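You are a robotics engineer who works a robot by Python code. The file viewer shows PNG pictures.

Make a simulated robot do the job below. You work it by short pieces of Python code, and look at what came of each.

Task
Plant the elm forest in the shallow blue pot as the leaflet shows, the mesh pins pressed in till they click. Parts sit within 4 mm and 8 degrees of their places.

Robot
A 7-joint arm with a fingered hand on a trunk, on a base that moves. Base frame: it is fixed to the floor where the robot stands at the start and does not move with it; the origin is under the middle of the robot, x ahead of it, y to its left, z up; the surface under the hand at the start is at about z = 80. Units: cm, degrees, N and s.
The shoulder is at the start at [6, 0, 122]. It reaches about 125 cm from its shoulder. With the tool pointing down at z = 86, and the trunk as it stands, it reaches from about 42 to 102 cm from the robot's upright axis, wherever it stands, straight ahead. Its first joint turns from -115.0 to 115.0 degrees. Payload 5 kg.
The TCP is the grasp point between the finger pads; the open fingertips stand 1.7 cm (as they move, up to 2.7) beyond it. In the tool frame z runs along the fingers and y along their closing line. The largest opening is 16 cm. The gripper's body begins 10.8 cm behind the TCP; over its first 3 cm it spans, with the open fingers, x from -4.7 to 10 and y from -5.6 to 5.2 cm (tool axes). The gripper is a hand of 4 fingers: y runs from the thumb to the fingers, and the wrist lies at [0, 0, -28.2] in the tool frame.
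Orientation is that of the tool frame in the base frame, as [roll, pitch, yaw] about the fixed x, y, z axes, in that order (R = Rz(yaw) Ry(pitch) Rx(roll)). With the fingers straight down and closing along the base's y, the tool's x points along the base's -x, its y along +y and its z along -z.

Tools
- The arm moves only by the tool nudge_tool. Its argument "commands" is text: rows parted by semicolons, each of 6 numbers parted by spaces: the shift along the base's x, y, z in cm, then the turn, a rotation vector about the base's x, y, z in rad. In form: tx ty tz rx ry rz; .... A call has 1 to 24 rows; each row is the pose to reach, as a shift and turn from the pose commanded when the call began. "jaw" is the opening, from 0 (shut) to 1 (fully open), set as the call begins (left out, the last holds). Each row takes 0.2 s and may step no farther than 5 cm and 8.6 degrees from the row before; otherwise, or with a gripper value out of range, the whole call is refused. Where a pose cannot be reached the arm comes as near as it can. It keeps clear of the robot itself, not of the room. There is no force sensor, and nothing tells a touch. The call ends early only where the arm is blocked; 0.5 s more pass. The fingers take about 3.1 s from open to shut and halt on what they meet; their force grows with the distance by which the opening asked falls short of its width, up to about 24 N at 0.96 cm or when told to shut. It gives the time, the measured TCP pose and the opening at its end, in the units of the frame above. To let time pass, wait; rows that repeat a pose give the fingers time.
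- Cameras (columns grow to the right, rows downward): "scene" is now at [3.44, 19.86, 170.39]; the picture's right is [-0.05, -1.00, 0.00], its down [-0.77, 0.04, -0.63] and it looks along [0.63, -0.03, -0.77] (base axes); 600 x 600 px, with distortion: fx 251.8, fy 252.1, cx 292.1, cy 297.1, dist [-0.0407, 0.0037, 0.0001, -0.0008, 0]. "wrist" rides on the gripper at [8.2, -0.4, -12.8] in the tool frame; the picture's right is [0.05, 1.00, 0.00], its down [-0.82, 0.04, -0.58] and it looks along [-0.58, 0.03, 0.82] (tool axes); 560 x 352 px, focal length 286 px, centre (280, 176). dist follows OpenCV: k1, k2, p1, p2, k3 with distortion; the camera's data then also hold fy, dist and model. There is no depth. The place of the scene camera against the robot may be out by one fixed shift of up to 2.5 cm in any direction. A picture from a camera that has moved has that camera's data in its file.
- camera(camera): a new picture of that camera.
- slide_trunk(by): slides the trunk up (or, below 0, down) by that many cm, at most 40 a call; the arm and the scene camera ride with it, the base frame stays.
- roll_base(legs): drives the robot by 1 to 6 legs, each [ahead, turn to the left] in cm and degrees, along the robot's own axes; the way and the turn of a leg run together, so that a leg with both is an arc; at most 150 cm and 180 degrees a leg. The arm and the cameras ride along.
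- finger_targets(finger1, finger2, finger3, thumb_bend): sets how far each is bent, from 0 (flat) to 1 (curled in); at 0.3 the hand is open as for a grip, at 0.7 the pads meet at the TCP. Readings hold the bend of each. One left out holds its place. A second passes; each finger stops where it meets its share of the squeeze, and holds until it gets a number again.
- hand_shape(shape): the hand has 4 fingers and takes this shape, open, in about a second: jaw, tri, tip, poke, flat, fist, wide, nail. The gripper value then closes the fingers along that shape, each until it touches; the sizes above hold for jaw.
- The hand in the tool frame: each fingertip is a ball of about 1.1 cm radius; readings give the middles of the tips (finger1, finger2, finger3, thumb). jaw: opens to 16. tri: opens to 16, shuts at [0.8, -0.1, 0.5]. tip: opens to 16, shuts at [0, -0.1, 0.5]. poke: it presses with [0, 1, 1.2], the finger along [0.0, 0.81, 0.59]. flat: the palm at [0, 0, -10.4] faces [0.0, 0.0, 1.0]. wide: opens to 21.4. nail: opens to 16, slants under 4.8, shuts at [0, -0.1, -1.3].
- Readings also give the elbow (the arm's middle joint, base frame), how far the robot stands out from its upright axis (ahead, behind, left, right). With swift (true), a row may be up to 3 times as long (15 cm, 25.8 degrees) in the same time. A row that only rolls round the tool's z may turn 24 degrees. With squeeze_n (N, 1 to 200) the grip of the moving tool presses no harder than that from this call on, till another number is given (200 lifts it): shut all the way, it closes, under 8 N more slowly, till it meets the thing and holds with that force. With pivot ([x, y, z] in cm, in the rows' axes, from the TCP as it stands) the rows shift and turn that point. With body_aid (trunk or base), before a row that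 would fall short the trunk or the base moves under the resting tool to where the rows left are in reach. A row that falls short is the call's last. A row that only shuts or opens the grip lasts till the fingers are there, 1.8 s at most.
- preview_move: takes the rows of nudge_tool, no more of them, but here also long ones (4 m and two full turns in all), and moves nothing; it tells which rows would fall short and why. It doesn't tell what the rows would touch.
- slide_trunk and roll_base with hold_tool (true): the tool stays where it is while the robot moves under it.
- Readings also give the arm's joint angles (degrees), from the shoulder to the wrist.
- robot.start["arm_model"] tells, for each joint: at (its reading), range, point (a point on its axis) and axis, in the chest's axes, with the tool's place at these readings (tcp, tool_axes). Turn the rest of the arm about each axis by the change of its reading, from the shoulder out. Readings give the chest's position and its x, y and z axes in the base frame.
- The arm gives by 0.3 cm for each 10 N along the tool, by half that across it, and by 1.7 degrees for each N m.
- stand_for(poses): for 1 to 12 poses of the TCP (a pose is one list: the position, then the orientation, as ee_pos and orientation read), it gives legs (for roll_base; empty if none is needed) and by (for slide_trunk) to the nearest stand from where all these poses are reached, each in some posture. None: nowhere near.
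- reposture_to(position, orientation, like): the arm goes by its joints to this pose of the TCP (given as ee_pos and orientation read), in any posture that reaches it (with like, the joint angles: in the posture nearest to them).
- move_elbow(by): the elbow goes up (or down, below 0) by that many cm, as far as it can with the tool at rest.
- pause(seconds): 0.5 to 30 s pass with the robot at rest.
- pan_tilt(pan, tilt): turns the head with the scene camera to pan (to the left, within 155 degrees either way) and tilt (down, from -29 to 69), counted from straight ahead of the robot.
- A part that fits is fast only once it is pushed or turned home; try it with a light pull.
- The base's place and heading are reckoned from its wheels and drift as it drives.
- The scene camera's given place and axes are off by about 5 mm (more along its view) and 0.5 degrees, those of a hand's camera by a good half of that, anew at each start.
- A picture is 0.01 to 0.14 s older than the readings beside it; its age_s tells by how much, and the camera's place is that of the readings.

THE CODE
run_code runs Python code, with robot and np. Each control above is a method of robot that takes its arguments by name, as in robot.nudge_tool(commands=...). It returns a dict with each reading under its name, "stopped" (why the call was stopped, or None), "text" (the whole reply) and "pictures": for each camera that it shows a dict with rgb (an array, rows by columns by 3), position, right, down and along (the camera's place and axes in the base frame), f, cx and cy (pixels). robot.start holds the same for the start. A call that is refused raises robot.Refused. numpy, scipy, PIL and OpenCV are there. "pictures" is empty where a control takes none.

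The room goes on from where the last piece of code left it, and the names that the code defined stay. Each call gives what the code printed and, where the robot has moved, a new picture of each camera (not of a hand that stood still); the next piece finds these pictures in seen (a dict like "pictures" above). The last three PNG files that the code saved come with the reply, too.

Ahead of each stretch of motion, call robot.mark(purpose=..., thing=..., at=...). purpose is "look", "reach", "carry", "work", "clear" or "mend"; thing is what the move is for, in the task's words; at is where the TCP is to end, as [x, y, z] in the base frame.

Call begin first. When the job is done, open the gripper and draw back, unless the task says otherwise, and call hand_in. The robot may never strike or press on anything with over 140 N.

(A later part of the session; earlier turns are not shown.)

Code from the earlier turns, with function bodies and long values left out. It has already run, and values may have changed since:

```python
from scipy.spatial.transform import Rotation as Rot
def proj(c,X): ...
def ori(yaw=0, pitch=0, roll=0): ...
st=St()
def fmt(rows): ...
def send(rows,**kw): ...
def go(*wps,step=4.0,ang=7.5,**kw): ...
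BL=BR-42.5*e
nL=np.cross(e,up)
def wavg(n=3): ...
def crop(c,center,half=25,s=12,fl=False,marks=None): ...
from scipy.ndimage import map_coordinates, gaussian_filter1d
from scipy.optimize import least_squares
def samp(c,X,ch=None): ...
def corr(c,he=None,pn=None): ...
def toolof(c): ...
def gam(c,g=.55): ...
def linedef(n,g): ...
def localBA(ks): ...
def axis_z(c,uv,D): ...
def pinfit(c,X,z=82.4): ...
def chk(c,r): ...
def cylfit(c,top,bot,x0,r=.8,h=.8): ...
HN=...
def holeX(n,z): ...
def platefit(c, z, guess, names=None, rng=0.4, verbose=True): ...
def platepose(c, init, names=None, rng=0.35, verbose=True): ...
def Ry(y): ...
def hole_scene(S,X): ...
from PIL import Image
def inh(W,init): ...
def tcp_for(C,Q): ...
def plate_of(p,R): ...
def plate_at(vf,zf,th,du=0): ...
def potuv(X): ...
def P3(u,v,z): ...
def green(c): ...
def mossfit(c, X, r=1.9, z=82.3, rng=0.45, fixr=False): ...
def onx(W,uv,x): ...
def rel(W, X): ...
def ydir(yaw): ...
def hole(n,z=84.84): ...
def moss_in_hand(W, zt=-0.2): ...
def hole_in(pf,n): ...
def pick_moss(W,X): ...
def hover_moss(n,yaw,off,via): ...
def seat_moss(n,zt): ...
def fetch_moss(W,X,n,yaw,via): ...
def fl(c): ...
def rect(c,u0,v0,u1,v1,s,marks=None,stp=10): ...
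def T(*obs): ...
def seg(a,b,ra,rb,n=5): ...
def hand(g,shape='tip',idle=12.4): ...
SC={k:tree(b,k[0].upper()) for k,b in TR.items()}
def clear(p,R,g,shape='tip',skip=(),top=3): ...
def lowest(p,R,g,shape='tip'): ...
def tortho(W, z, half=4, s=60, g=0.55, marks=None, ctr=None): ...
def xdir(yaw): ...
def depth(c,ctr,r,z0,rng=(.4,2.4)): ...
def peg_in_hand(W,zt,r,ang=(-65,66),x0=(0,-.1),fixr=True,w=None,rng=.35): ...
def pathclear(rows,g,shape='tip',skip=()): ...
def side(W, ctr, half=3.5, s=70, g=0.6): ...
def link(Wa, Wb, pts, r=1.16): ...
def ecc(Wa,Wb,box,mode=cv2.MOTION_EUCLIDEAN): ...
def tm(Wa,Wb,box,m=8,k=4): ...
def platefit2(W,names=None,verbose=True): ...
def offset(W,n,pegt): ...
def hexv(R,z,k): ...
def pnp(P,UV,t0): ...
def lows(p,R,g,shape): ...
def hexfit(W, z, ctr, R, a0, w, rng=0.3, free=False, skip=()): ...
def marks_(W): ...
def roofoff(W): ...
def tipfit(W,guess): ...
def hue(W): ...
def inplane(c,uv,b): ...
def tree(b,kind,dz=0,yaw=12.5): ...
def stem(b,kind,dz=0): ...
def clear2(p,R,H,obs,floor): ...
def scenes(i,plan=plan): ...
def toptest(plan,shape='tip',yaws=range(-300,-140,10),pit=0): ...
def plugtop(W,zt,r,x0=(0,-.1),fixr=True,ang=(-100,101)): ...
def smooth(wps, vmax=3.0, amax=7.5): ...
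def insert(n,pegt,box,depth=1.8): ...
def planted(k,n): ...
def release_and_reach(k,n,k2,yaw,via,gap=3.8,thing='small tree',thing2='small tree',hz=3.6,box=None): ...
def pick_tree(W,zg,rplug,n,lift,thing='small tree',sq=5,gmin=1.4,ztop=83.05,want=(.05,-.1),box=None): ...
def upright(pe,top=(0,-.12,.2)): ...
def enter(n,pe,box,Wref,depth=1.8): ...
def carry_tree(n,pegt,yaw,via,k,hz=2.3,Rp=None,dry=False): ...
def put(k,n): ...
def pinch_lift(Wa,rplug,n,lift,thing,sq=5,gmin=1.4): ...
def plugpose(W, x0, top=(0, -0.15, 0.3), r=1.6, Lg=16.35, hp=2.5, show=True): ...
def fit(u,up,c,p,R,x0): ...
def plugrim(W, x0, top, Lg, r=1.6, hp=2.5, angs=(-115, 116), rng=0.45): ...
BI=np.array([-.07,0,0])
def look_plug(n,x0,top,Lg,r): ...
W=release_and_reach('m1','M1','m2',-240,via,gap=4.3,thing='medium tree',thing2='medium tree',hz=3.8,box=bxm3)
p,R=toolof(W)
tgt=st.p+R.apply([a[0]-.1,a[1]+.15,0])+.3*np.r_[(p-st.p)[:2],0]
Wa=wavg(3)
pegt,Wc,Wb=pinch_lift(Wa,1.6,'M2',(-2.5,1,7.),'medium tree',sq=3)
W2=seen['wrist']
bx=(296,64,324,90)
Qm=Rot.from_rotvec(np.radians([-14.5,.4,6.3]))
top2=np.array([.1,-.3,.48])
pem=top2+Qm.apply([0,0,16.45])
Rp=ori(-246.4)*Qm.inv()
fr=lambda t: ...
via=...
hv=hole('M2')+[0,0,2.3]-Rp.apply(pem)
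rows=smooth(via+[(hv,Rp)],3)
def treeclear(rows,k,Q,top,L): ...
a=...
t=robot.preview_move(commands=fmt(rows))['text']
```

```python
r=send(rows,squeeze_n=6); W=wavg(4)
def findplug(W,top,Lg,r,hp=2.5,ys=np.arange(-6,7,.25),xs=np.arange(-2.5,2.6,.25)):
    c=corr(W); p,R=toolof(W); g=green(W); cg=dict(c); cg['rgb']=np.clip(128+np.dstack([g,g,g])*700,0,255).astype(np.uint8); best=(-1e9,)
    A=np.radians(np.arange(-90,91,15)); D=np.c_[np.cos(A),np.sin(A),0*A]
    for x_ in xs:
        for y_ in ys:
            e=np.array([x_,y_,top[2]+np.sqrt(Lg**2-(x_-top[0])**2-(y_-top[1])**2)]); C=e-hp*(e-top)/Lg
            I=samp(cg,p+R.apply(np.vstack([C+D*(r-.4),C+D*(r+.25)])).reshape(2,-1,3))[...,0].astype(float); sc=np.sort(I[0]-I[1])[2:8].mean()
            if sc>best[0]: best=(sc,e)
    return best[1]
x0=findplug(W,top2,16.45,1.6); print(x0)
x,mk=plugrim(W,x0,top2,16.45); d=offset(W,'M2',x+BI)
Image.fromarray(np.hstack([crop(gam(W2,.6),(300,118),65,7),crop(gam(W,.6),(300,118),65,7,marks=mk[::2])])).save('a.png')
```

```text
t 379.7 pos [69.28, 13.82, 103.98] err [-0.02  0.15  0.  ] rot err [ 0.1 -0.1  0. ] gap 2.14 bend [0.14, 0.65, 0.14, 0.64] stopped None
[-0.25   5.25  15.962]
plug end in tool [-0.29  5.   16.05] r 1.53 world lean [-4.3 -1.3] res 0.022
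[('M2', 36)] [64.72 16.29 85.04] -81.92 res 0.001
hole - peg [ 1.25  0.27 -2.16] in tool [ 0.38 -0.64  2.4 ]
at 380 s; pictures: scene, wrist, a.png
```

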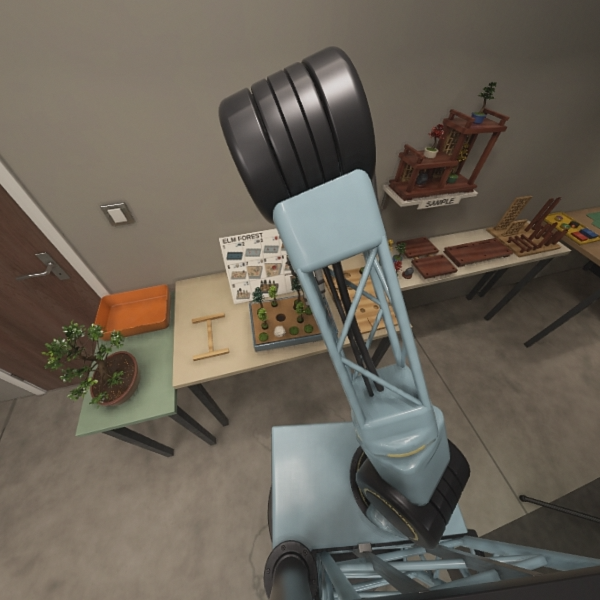

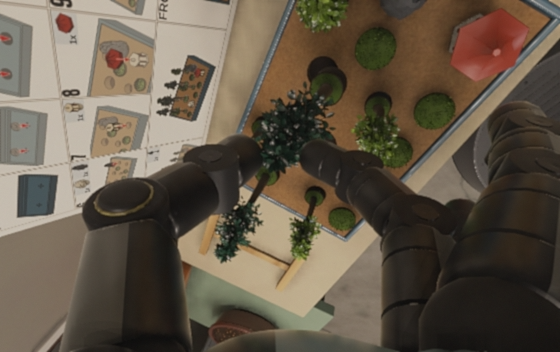

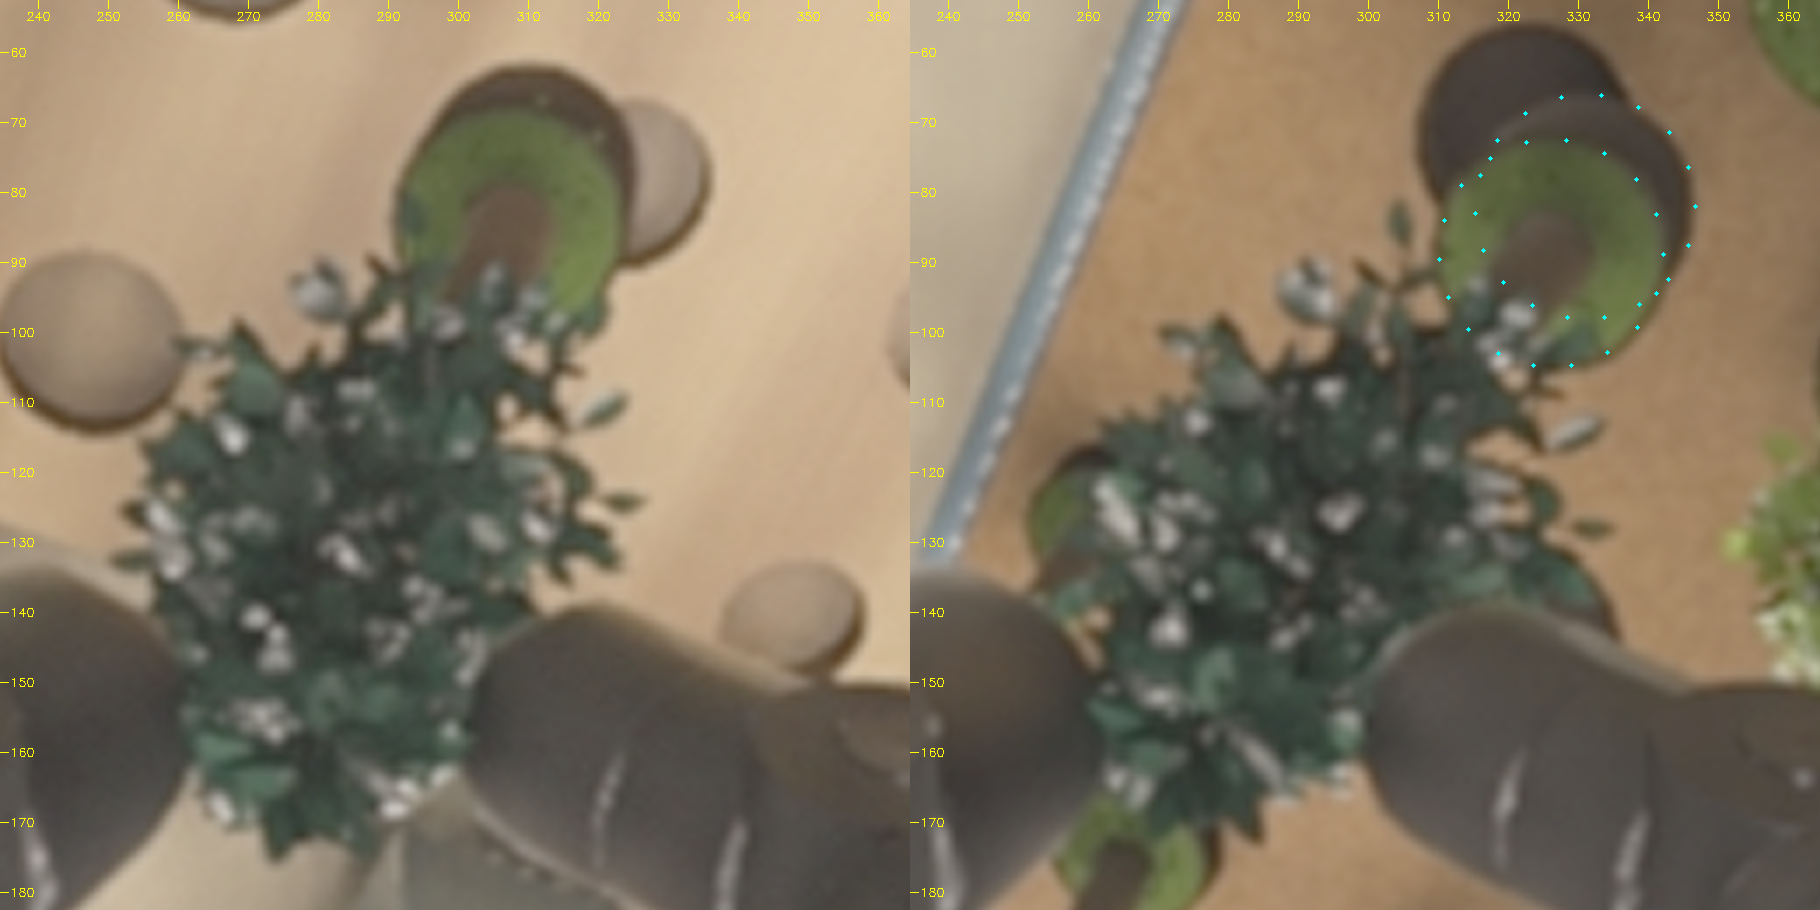

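```python
top2=np.array([.1,-.36,.63]); x,mk=plugrim(W,x,top2,16.45); d=offset(W,'M2',x+BI)
a=st.R.apply((x+BI-top2)/16.45); ax=np.cross(a,[0,0,-1.]); Rc=Rot.from_rotvec(ax/np.linalg.norm(ax)*np.arcsin(np.linalg.norm(ax))*.85)
Rp=Rc*st.R; pt=st.p+st.R.apply(x+BI)+d+[0,0,.45]-Rp.apply(x+BI)
print(pt,clear(pt-[0,0,2.1],Rp,2.05,skip=('m2',)))
r=send(smooth([(pt,Rp)],1.5,amax=3))
W,x,d,i1=look_plug('M2',x,top2,16.45,1.6); ims=[i1]; Wl=W
if np.hypot(*d[:2])<.3:
    r=go((st.p+[d[0]*.85,d[1]*.85,d[2]+.15],st.R,.3),(st.p+[d[0]*.85,d[1]*.85,d[2]-.55],st.R,.35))
    W,x,d,i2=look_plug('M2',x,top2,16.45,1.6); ims.append(i2); print(tm(Wl,W,(268,148,294,172),m=14))
Image.fromarray(np.hstack(ims)).save('a.png')
```

```text
plug end in tool [-0.34  5.03 16.16] r 1.54 world lean [-4.7 -1.3] res 0.021
[('M2', 36)] [64.72 16.29 85.04] -81.92 res 0.001
hole - peg [ 1.28  0.23 -2.04] in tool [ 0.43 -0.68  2.28]
[ 69.396  13.618 102.411] [(0.6, 'idle', 'S4'), (3.8, 'f2', 'S4'), (5.0, 'idle', 'roof')]
t 381.0 pos [69.55, 13.59, 102.34] err [ 0.15 -0.03 -0.07] rot err [-0.2 -0.1 -0. ] gap 2.12 bend [0.14, 0.66, 0.15, 0.64] stopped None
plug end in tool [-0.47  5.04 16.16] r 1.54 world lean [-0.8 -0.3] res 0.021
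[('L', 11), ('M2', 28)] [64.72 16.18 84.92] -81.71 res 0.004
hole - peg [ 0.09  0.01 -0.46] in tool [0.02 0.07 0.46]
t 382.3 pos [69.66, 13.57, 101.65] err [ 0.19 -0.06  0.25] rot err [-0.3  0.  -0. ] gap 1.91 bend [0.17, 0.66, 0.17, 0.65] stopped None
plug end in tool [-0.32  5.09 16.15] r 1.58 world lean [-0.9 -0.7] res 0.025
[('L', 11), ('M2', 23)] [64.89 16.17 84.74] -81.62 res 0.006
hole - peg [ 0.1  -0.02  0.14] in tool [ 0.07 -0.11 -0.11]
(0.9, array([1.75, 2.  ]))
at 382 s; pictures: scene, wrist, a.png
```

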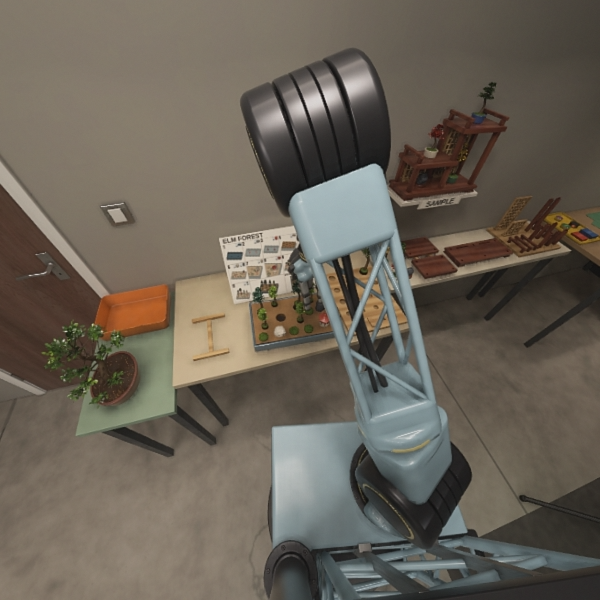

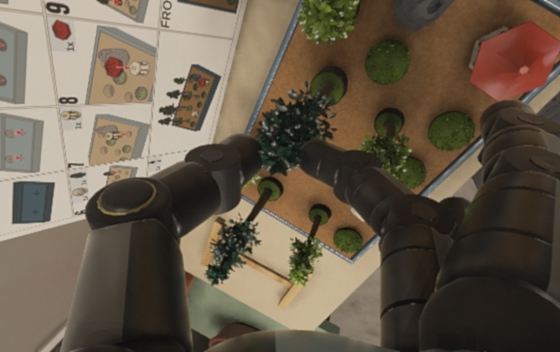

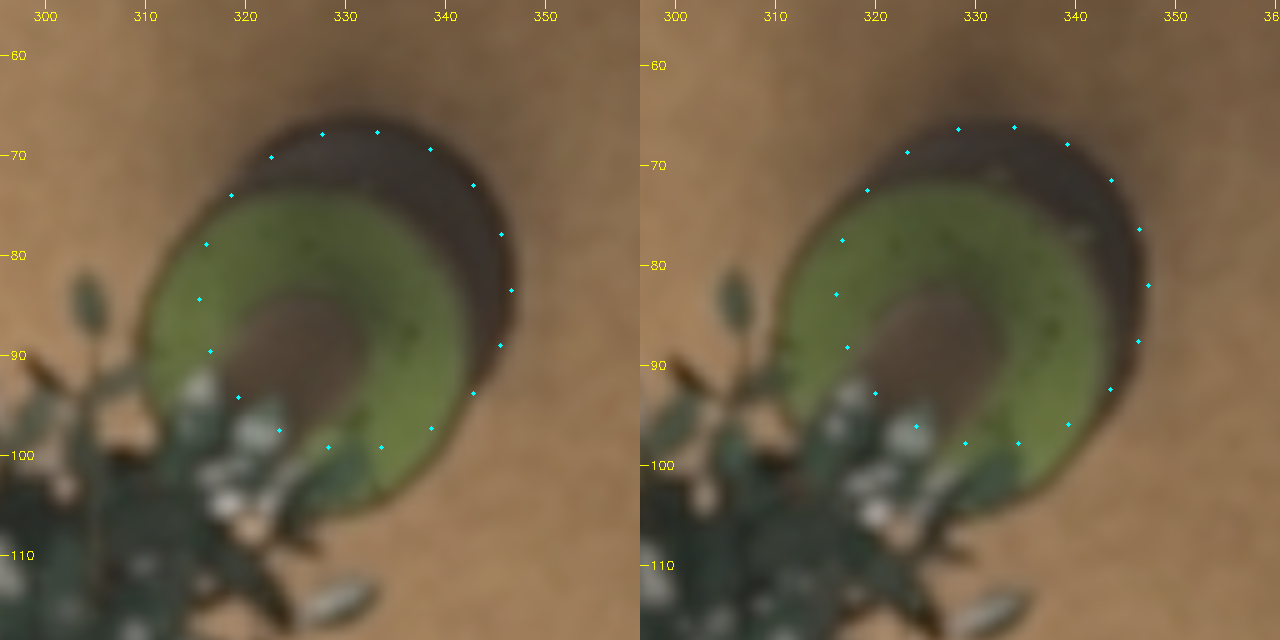

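```python
Wlip=W; xa=st.R.apply([1,0,0]); xa[2]=0; xa/=np.linalg.norm(xa)
robot.mark(purpose='mend',thing='medium tree',at=list((st.p-xa*.3+[0,0,-1.2]).round(1)))
r=go((st.p+[0,0,.45],st.R,.45),(st.p-xa*.3+[0,0,1.0],st.R,.4))
W=wavg(6); x,mk=plugrim(W,x,top2,16.45); print(tm(Wl,W,(268,148,294,172),m=14)); d=offset(W,'M2',x)
p,R=toolof(W); print('plug end',p+R.apply(x),'hole',hole('M2'))
Image.fromarray(np.hstack([crop(gam(w,.5),(329,83),26,18) for w in (Wlip,W)])).save('a.png')
```

```text
t 383.2 pos [69.45, 13.94, 102.44] err [0.13 0.05 0.04] rot err [-0.2 -0.1 -0. ] gap 1.85 bend [0.26, 0.66, 0.26, 0.65] stopped None
plug end in tool [-0.36  4.59 16.31] r 1.61 world lean [0.8 0.3] res 0.024
(0.8, array([3.5, 1.5]))
[('L', 11), ('M2', 33)] [64.73 16.36 85.09] -81.45 res 0.003
hole - peg [-0.36 -0.39 -0.34] in tool [0.15 0.59 0.16]
plug end [70.046 14.313 85.426] hole [69.708 13.785 84.84 ]
at 383 s; pictures: scene, wrist, a.png
```

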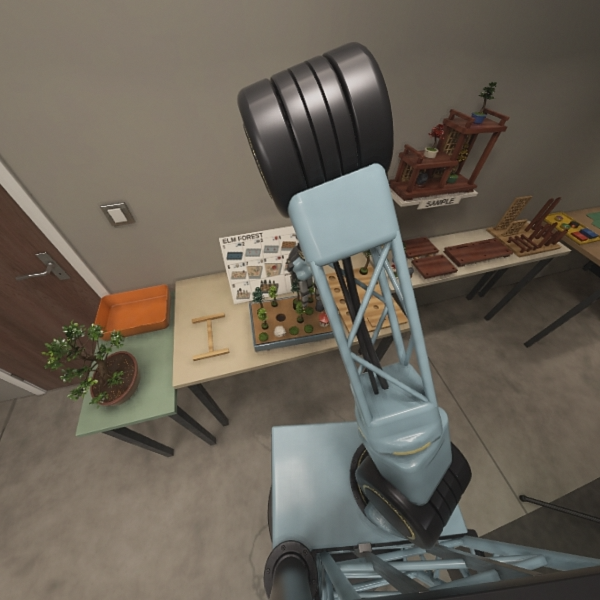

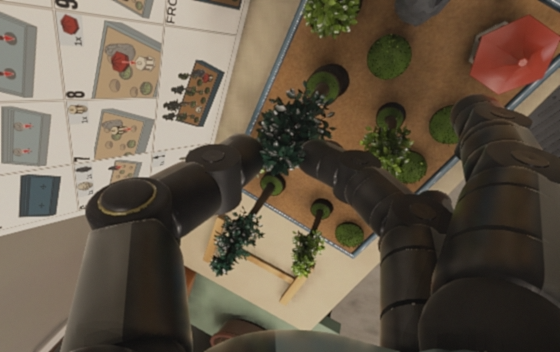

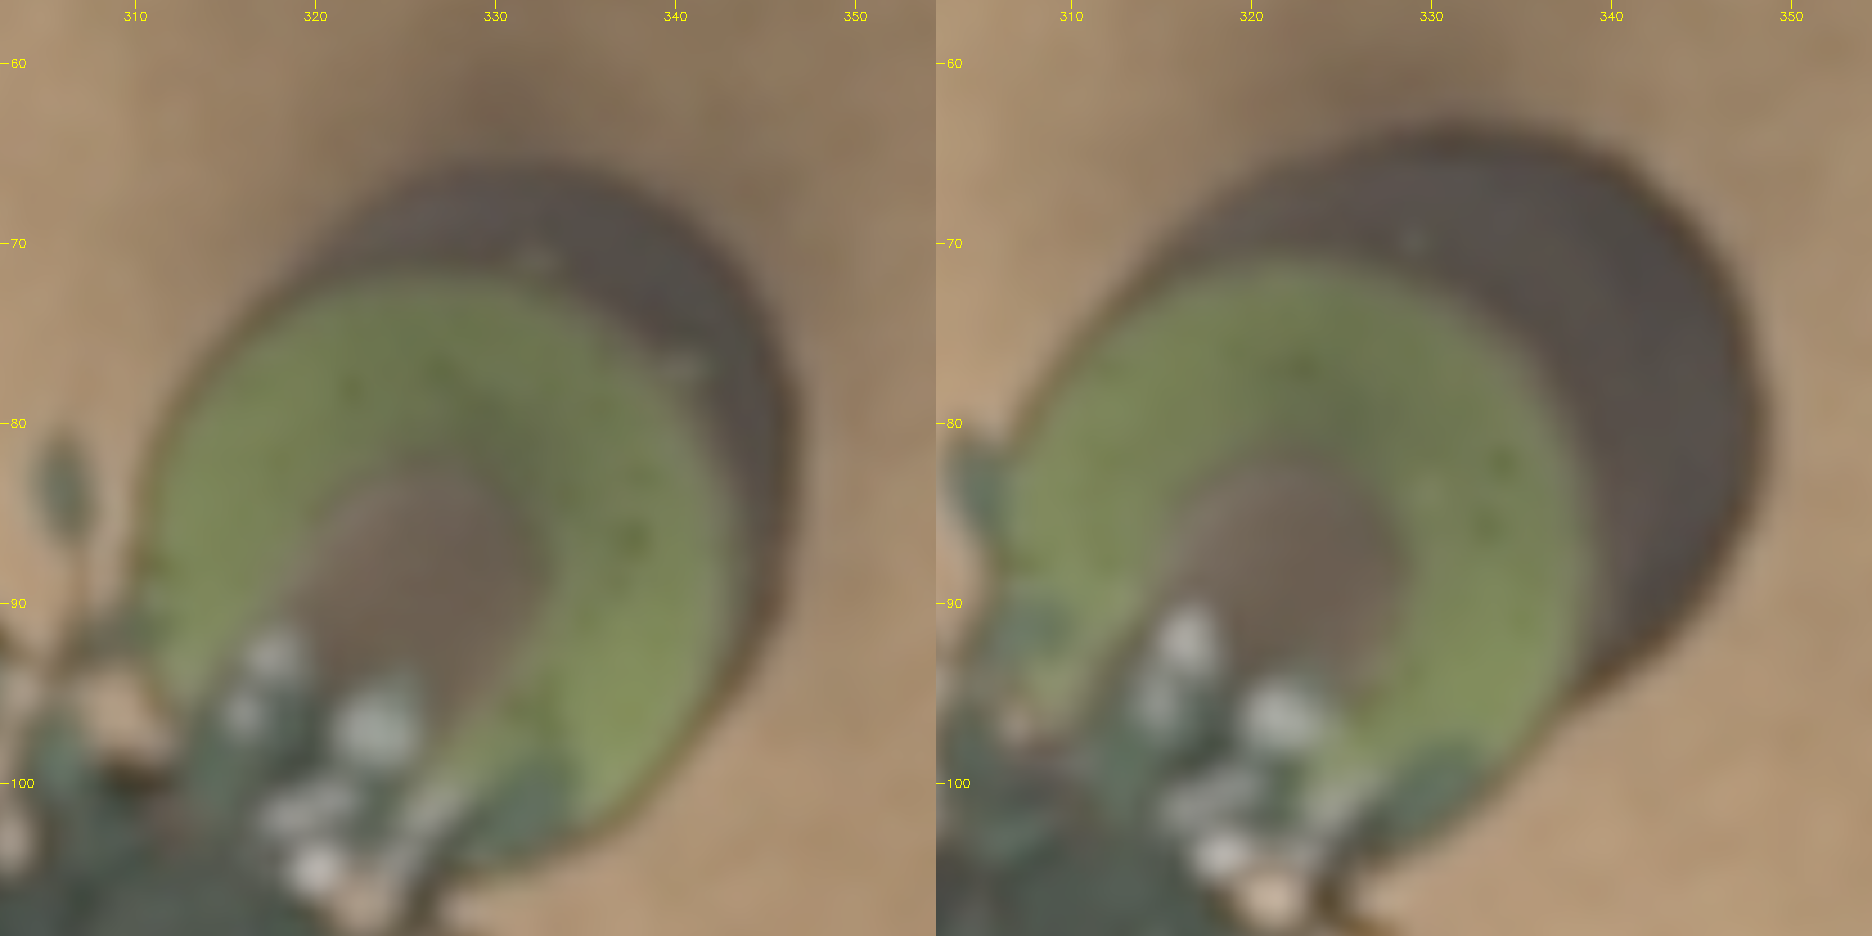

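```python
def holearc(W,n,angs,z=84.87,x0=None):
    c=corr(W); p,R=toolof(W); xa=R.apply([1,0,0]); xa[2]=0; xa/=np.linalg.norm(xa); ya=np.cross([0,0,-1.],xa); C=np.r_[hole(n)[:2] if x0 is None else x0[:2],z]; r_=HN[n][2]*.97
    for it in range(3):
        A=np.radians(np.arange(*angs,4)); D=np.cos(A)[:,None]*xa+np.sin(A)[:,None]*ya; XX=C+D[:,None]*(r_+np.linspace(-.4,.4,81))[None,:,None]
        G=gaussian_filter1d(samp(c,XX)@np.array([1,.3,0]),3,axis=1,order=1,mode='nearest'); E=XX[np.arange(len(A)),G[:,4:-4].argmax(1)+4]
        s=least_squares(lambda q:np.linalg.norm(E[:,:2]-q,axis=1)-r_,C[:2],loss='cauchy',f_scale=.03); C[:2]=s.x
    A=np.radians(np.arange(0,360,10)); print('hole',C.round(2),'r',round(r_,2),'res',np.abs(s.fun).mean().round(3))
    return C,proj(c,C+r_*np.c_[np.cos(A),np.sin(A),0*A])
top3=np.array([.02,-.2,.55]); x,mk=plugrim(W,x,top3,16.45); C,mh=holearc(W,'M2',(-15,140))
P=p+R.apply(x); print(P,C-P)
Image.fromarray(np.hstack([crop(gam(W,.5),(327,83),26,18,marks=mk),crop(gam(W,.5),(327,83),26,18,marks=mh)])).save('a.png')
Image.fromarray(np.hstack([crop(gam(w,.55),(285,150),40,11) for w in (Wl,W)])).save('b.png')
```

```text
plug end in tool [-0.33  4.56 16.29] r 1.6 world lean [1.6 0.3] res 0.024
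hole [69.66 13.98 84.87] r 1.7 res 0.008
[70.082 14.3   85.454] [-0.422 -0.323 -0.584]
at 383 s; pictures: a.png, b.png
```

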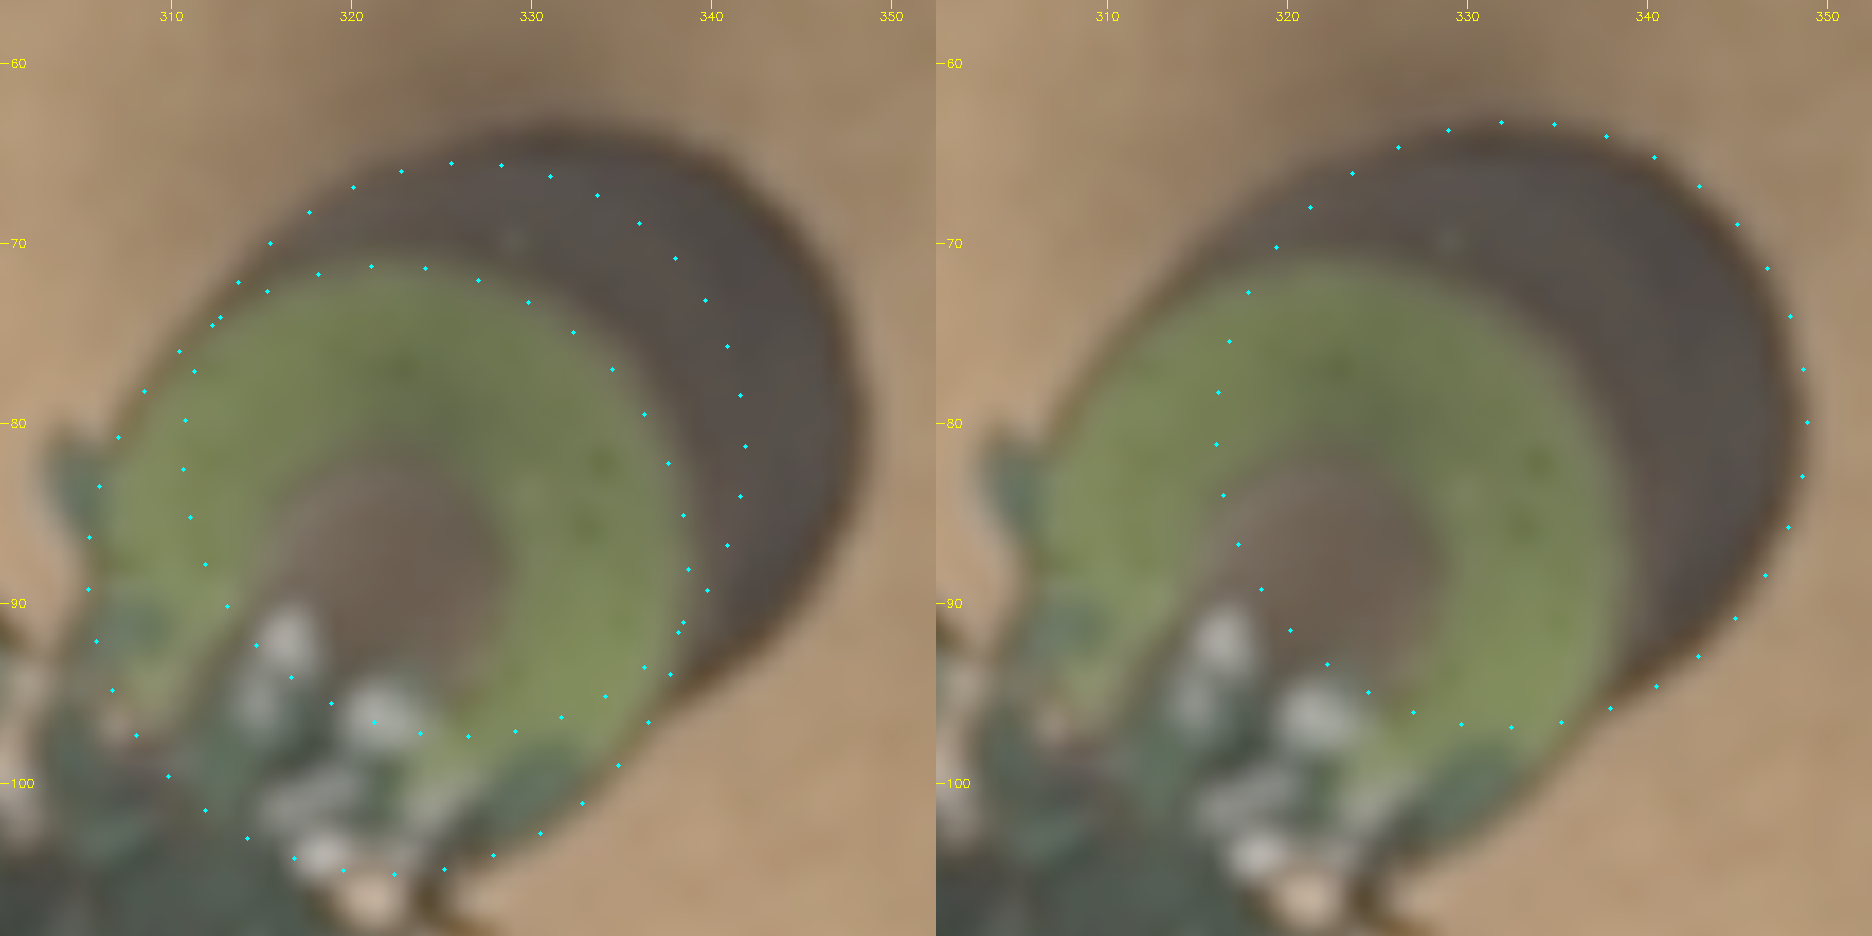

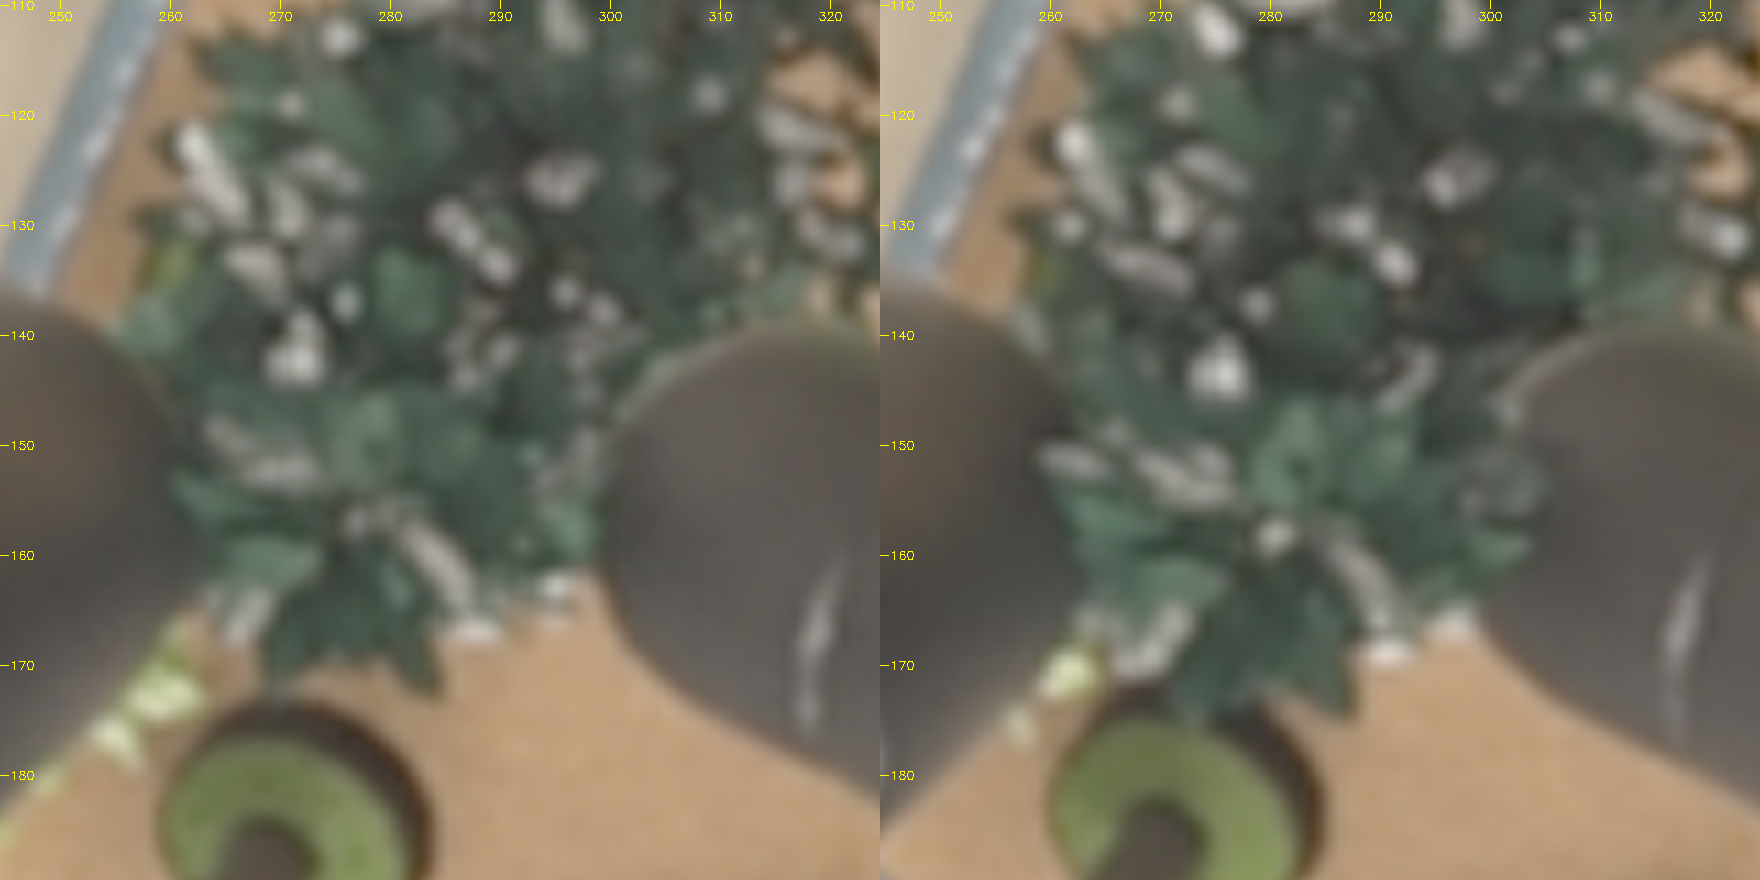

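```python
W0=W; C0=C.copy(); e0=p-st.p; d=C-P
r=go((st.p+[d[0],d[1],-.2],st.R,.3))
W=wavg(6); x,mk=plugrim(W,x,top3,16.45); p,R=toolof(W); P=p+R.apply(x); print(tm(W0,W,(268,148,294,172),m=14),'track',(p-st.p-e0).round(2))
C,mh=holearc(W,'M2',(0,100),x0=C0); print(P,C-P,C0-P)
Image.fromarray(np.hstack([crop(gam(W,.5),(327,83),26,18,marks=mk),crop(gam(W,.5),(327,83),26,18,marks=mh)])).save('a.png')
```

```text
t 383.9 pos [69.09, 13.64, 102.16] err [ 0.19  0.07 -0.04] rot err [-0.2 -0.1 -0. ] gap 1.85 bend [0.26, 0.66, 0.26, 0.65] stopped None
plug end in tool [-0.3   4.56 16.29] r 1.59 world lean [1.4 0.2] res 0.031
(0.99, array([0., 0.])) track [-0.01 -0.04  0.08]
hole [69.63 13.9  84.87] r 1.7 res 0.008
[69.612 13.91  85.327] [ 0.022 -0.006 -0.457] [ 0.048  0.067 -0.457]
at 384 s; pictures: scene, wrist, a.png
```

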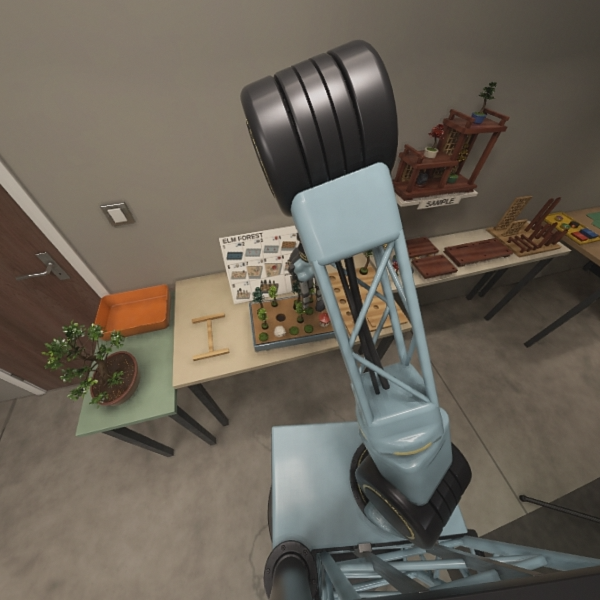

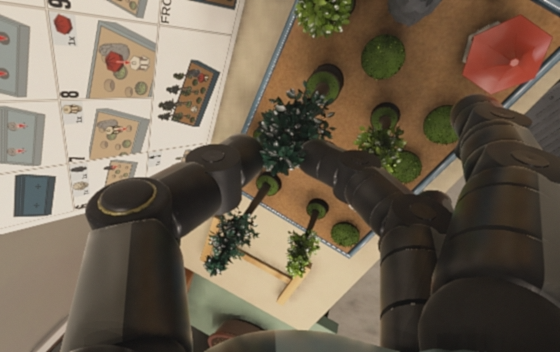

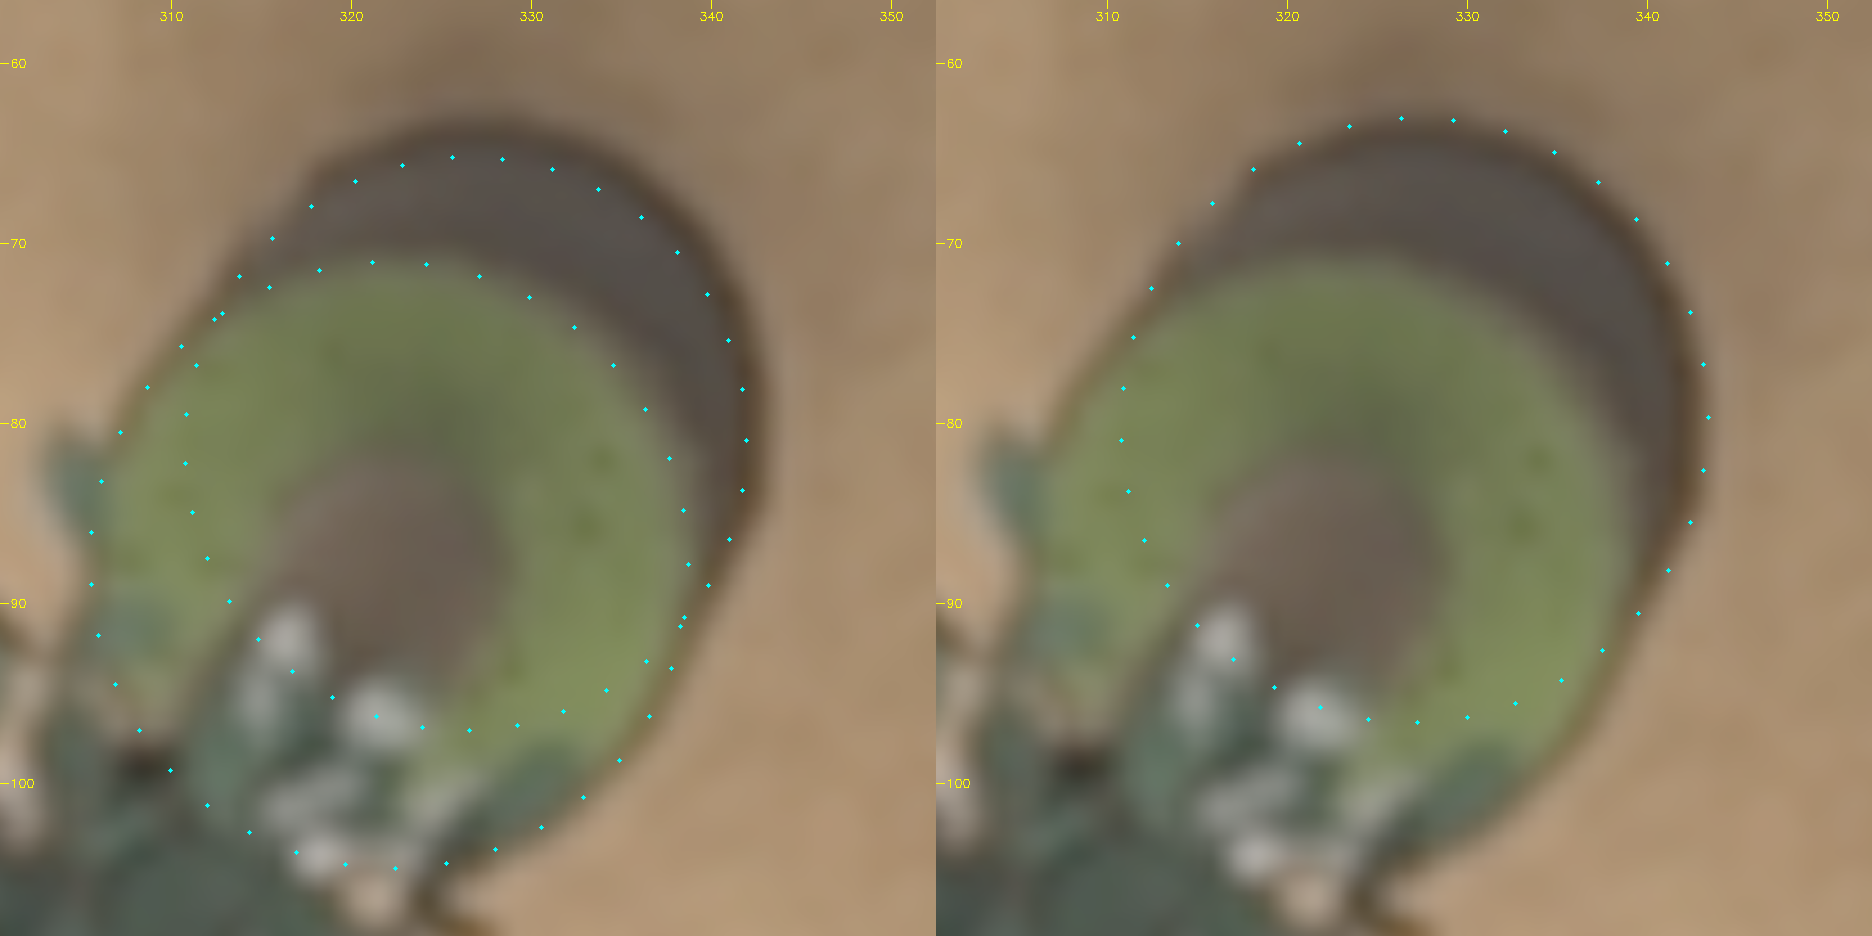

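```python
robot.mark(purpose='carry',thing='medium tree',at=[69.0,13.6,100.2])
W1=W; r=go((st.p+[.03,.02,-.9],st.R,.3))
W=wavg(4); x,mk=plugrim(W,x,top3,16.45); t_=tm(W1,W,(268,148,294,172),m=14); print(t_)
ims=[crop(gam(W,.5),(327,83),26,16,marks=mk[:36])]
ft=np.array(r['fingertips']); P_=np.array(r['ee_pos'])+st.R.apply(ft); t4=np.r_[hole('S4')[:2],95.5]
cl=[np.round(np.linalg.norm(q-[0,0,1.0]-t4)-2.4,2) for q in P_]; print(cl)
if np.abs(t_[1]).max()<1.1 and r['ee_pos'][2]-st.p[2]<.16:
    r=go((st.p+[.12,0,-1.0 if min(cl)>-.1 else -.6],st.R,.35))
    W=wavg(4); x,mk=plugrim(W,x,top3,16.45); print(tm(W1,W,(268,148,294,172),m=14)); ims.append(crop(gam(W,.5),(327,83),26,16,marks=mk[:36]))
p,R=toolof(W); print(p+R.apply(x)); Image.fromarray(np.hstack(ims)).save('a.png')
```

```text
t 385.0 pos [69.01, 13.43, 101.31] err [ 0.08 -0.16  0.01] rot err [-0.  0. -0.] gap 1.85 bend [0.26, 0.66, 0.26, 0.65] stopped None
plug end in tool [-0.41  4.55 16.29] r 1.59 world lean [1.3 0.5] res 0.025
(0.95, array([ 0.25, -0.25]))
[np.float64(4.33), np.float64(3.63), np.float64(1.0), np.float64(7.33)]
t 386.1 pos [69.19, 13.67, 100.43] err [0.14 0.08 0.13] rot err [-0.  0. -0.] gap 1.85 bend [0.26, 0.66, 0.26, 0.65] stopped None
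plug end in tool [-0.39  4.61 16.28] r 1.62 world lean [1.1 0.3] res 0.066
(0.94, array([ 0.  , -0.25]))
[69.711 13.924 83.533]
at 386 s; pictures: scene, wrist, a.png
```

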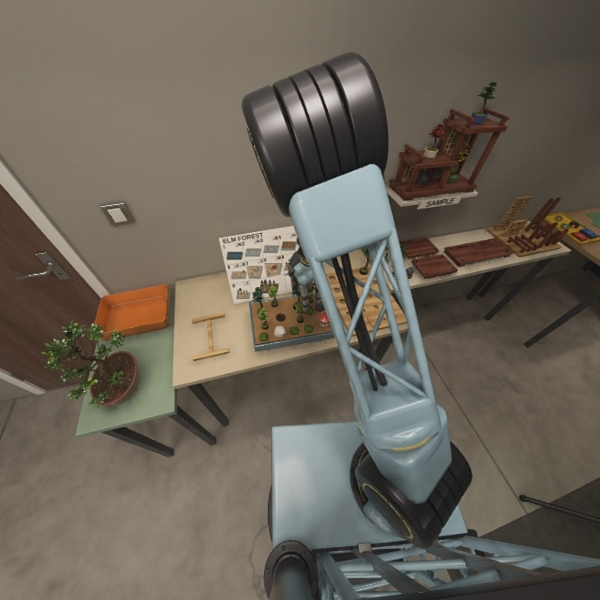

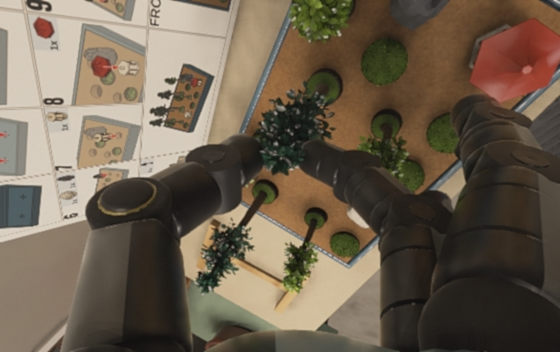

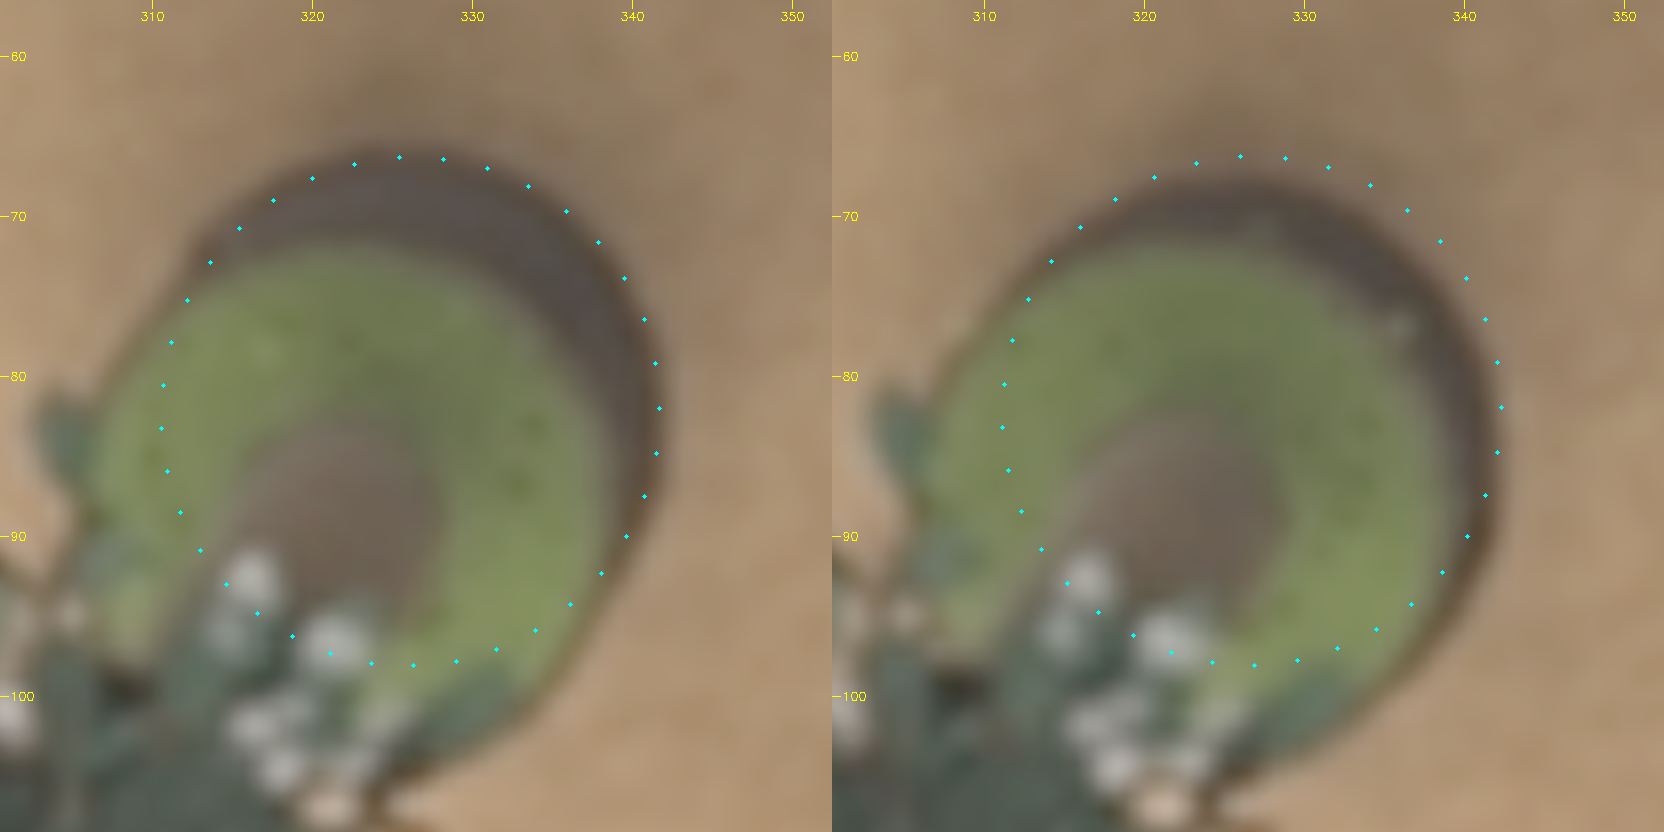

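```python
r=go((st.p+[.08,0,-.35],st.R,.35))
Rnow=st.R; Rt=ori(-254); fr=lambda t:Rot.from_rotvec((Rt*Rnow.inv()).as_rotvec()*t)*Rnow
via=[(np.array([72.5,8,107.5]),fr(.3)),(np.array([83,-8,110.]),fr(.85)),(np.array([90.8,-19.2,108.8]),Rt)]
W=release_and_reach('m2','M2','l',-254,via,gap=5.2,thing='medium tree',thing2='tall tree',hz=3.8,box=(308,70,336,96)); Whov=W
```

```text
t 386.7 pos [69.28, 13.51, 99.95] err [ 0.15 -0.08 -0.  ] rot err [-0.2 -0.2  0.1] gap 1.85 bend [0.26, 0.66, 0.26, 0.65] stopped None
t 388.5 pos [69.29, 13.55, 99.94] err [ 0.16 -0.04 -0.01] rot err [-0.2 -0.2  0.1] gap 5.18 bend [0.02, 0.57, 0.03, 0.57] stopped None
shift on release: plug (0.65, array([0.75, 0.25])) top (0.86, array([-5.75,  4.  ]))
[((1.9, 'f2', 'M2'), 0), ((2.5, 'f2', 'l'), 13), ((3.3, 'thumb', 'l'), 12)]
t 392.0 pos [92.86, -21.38, 106.51] err [ 0.06 -0.07  0.21] rot err [-0.   0.1 -0.1] gap 5.19 bend [0.02, 0.57, 0.01, 0.57] stopped None
[-0.036 -0.015  0.097]
at 392 s; pictures: scene, wrist, w.png, a.png
```

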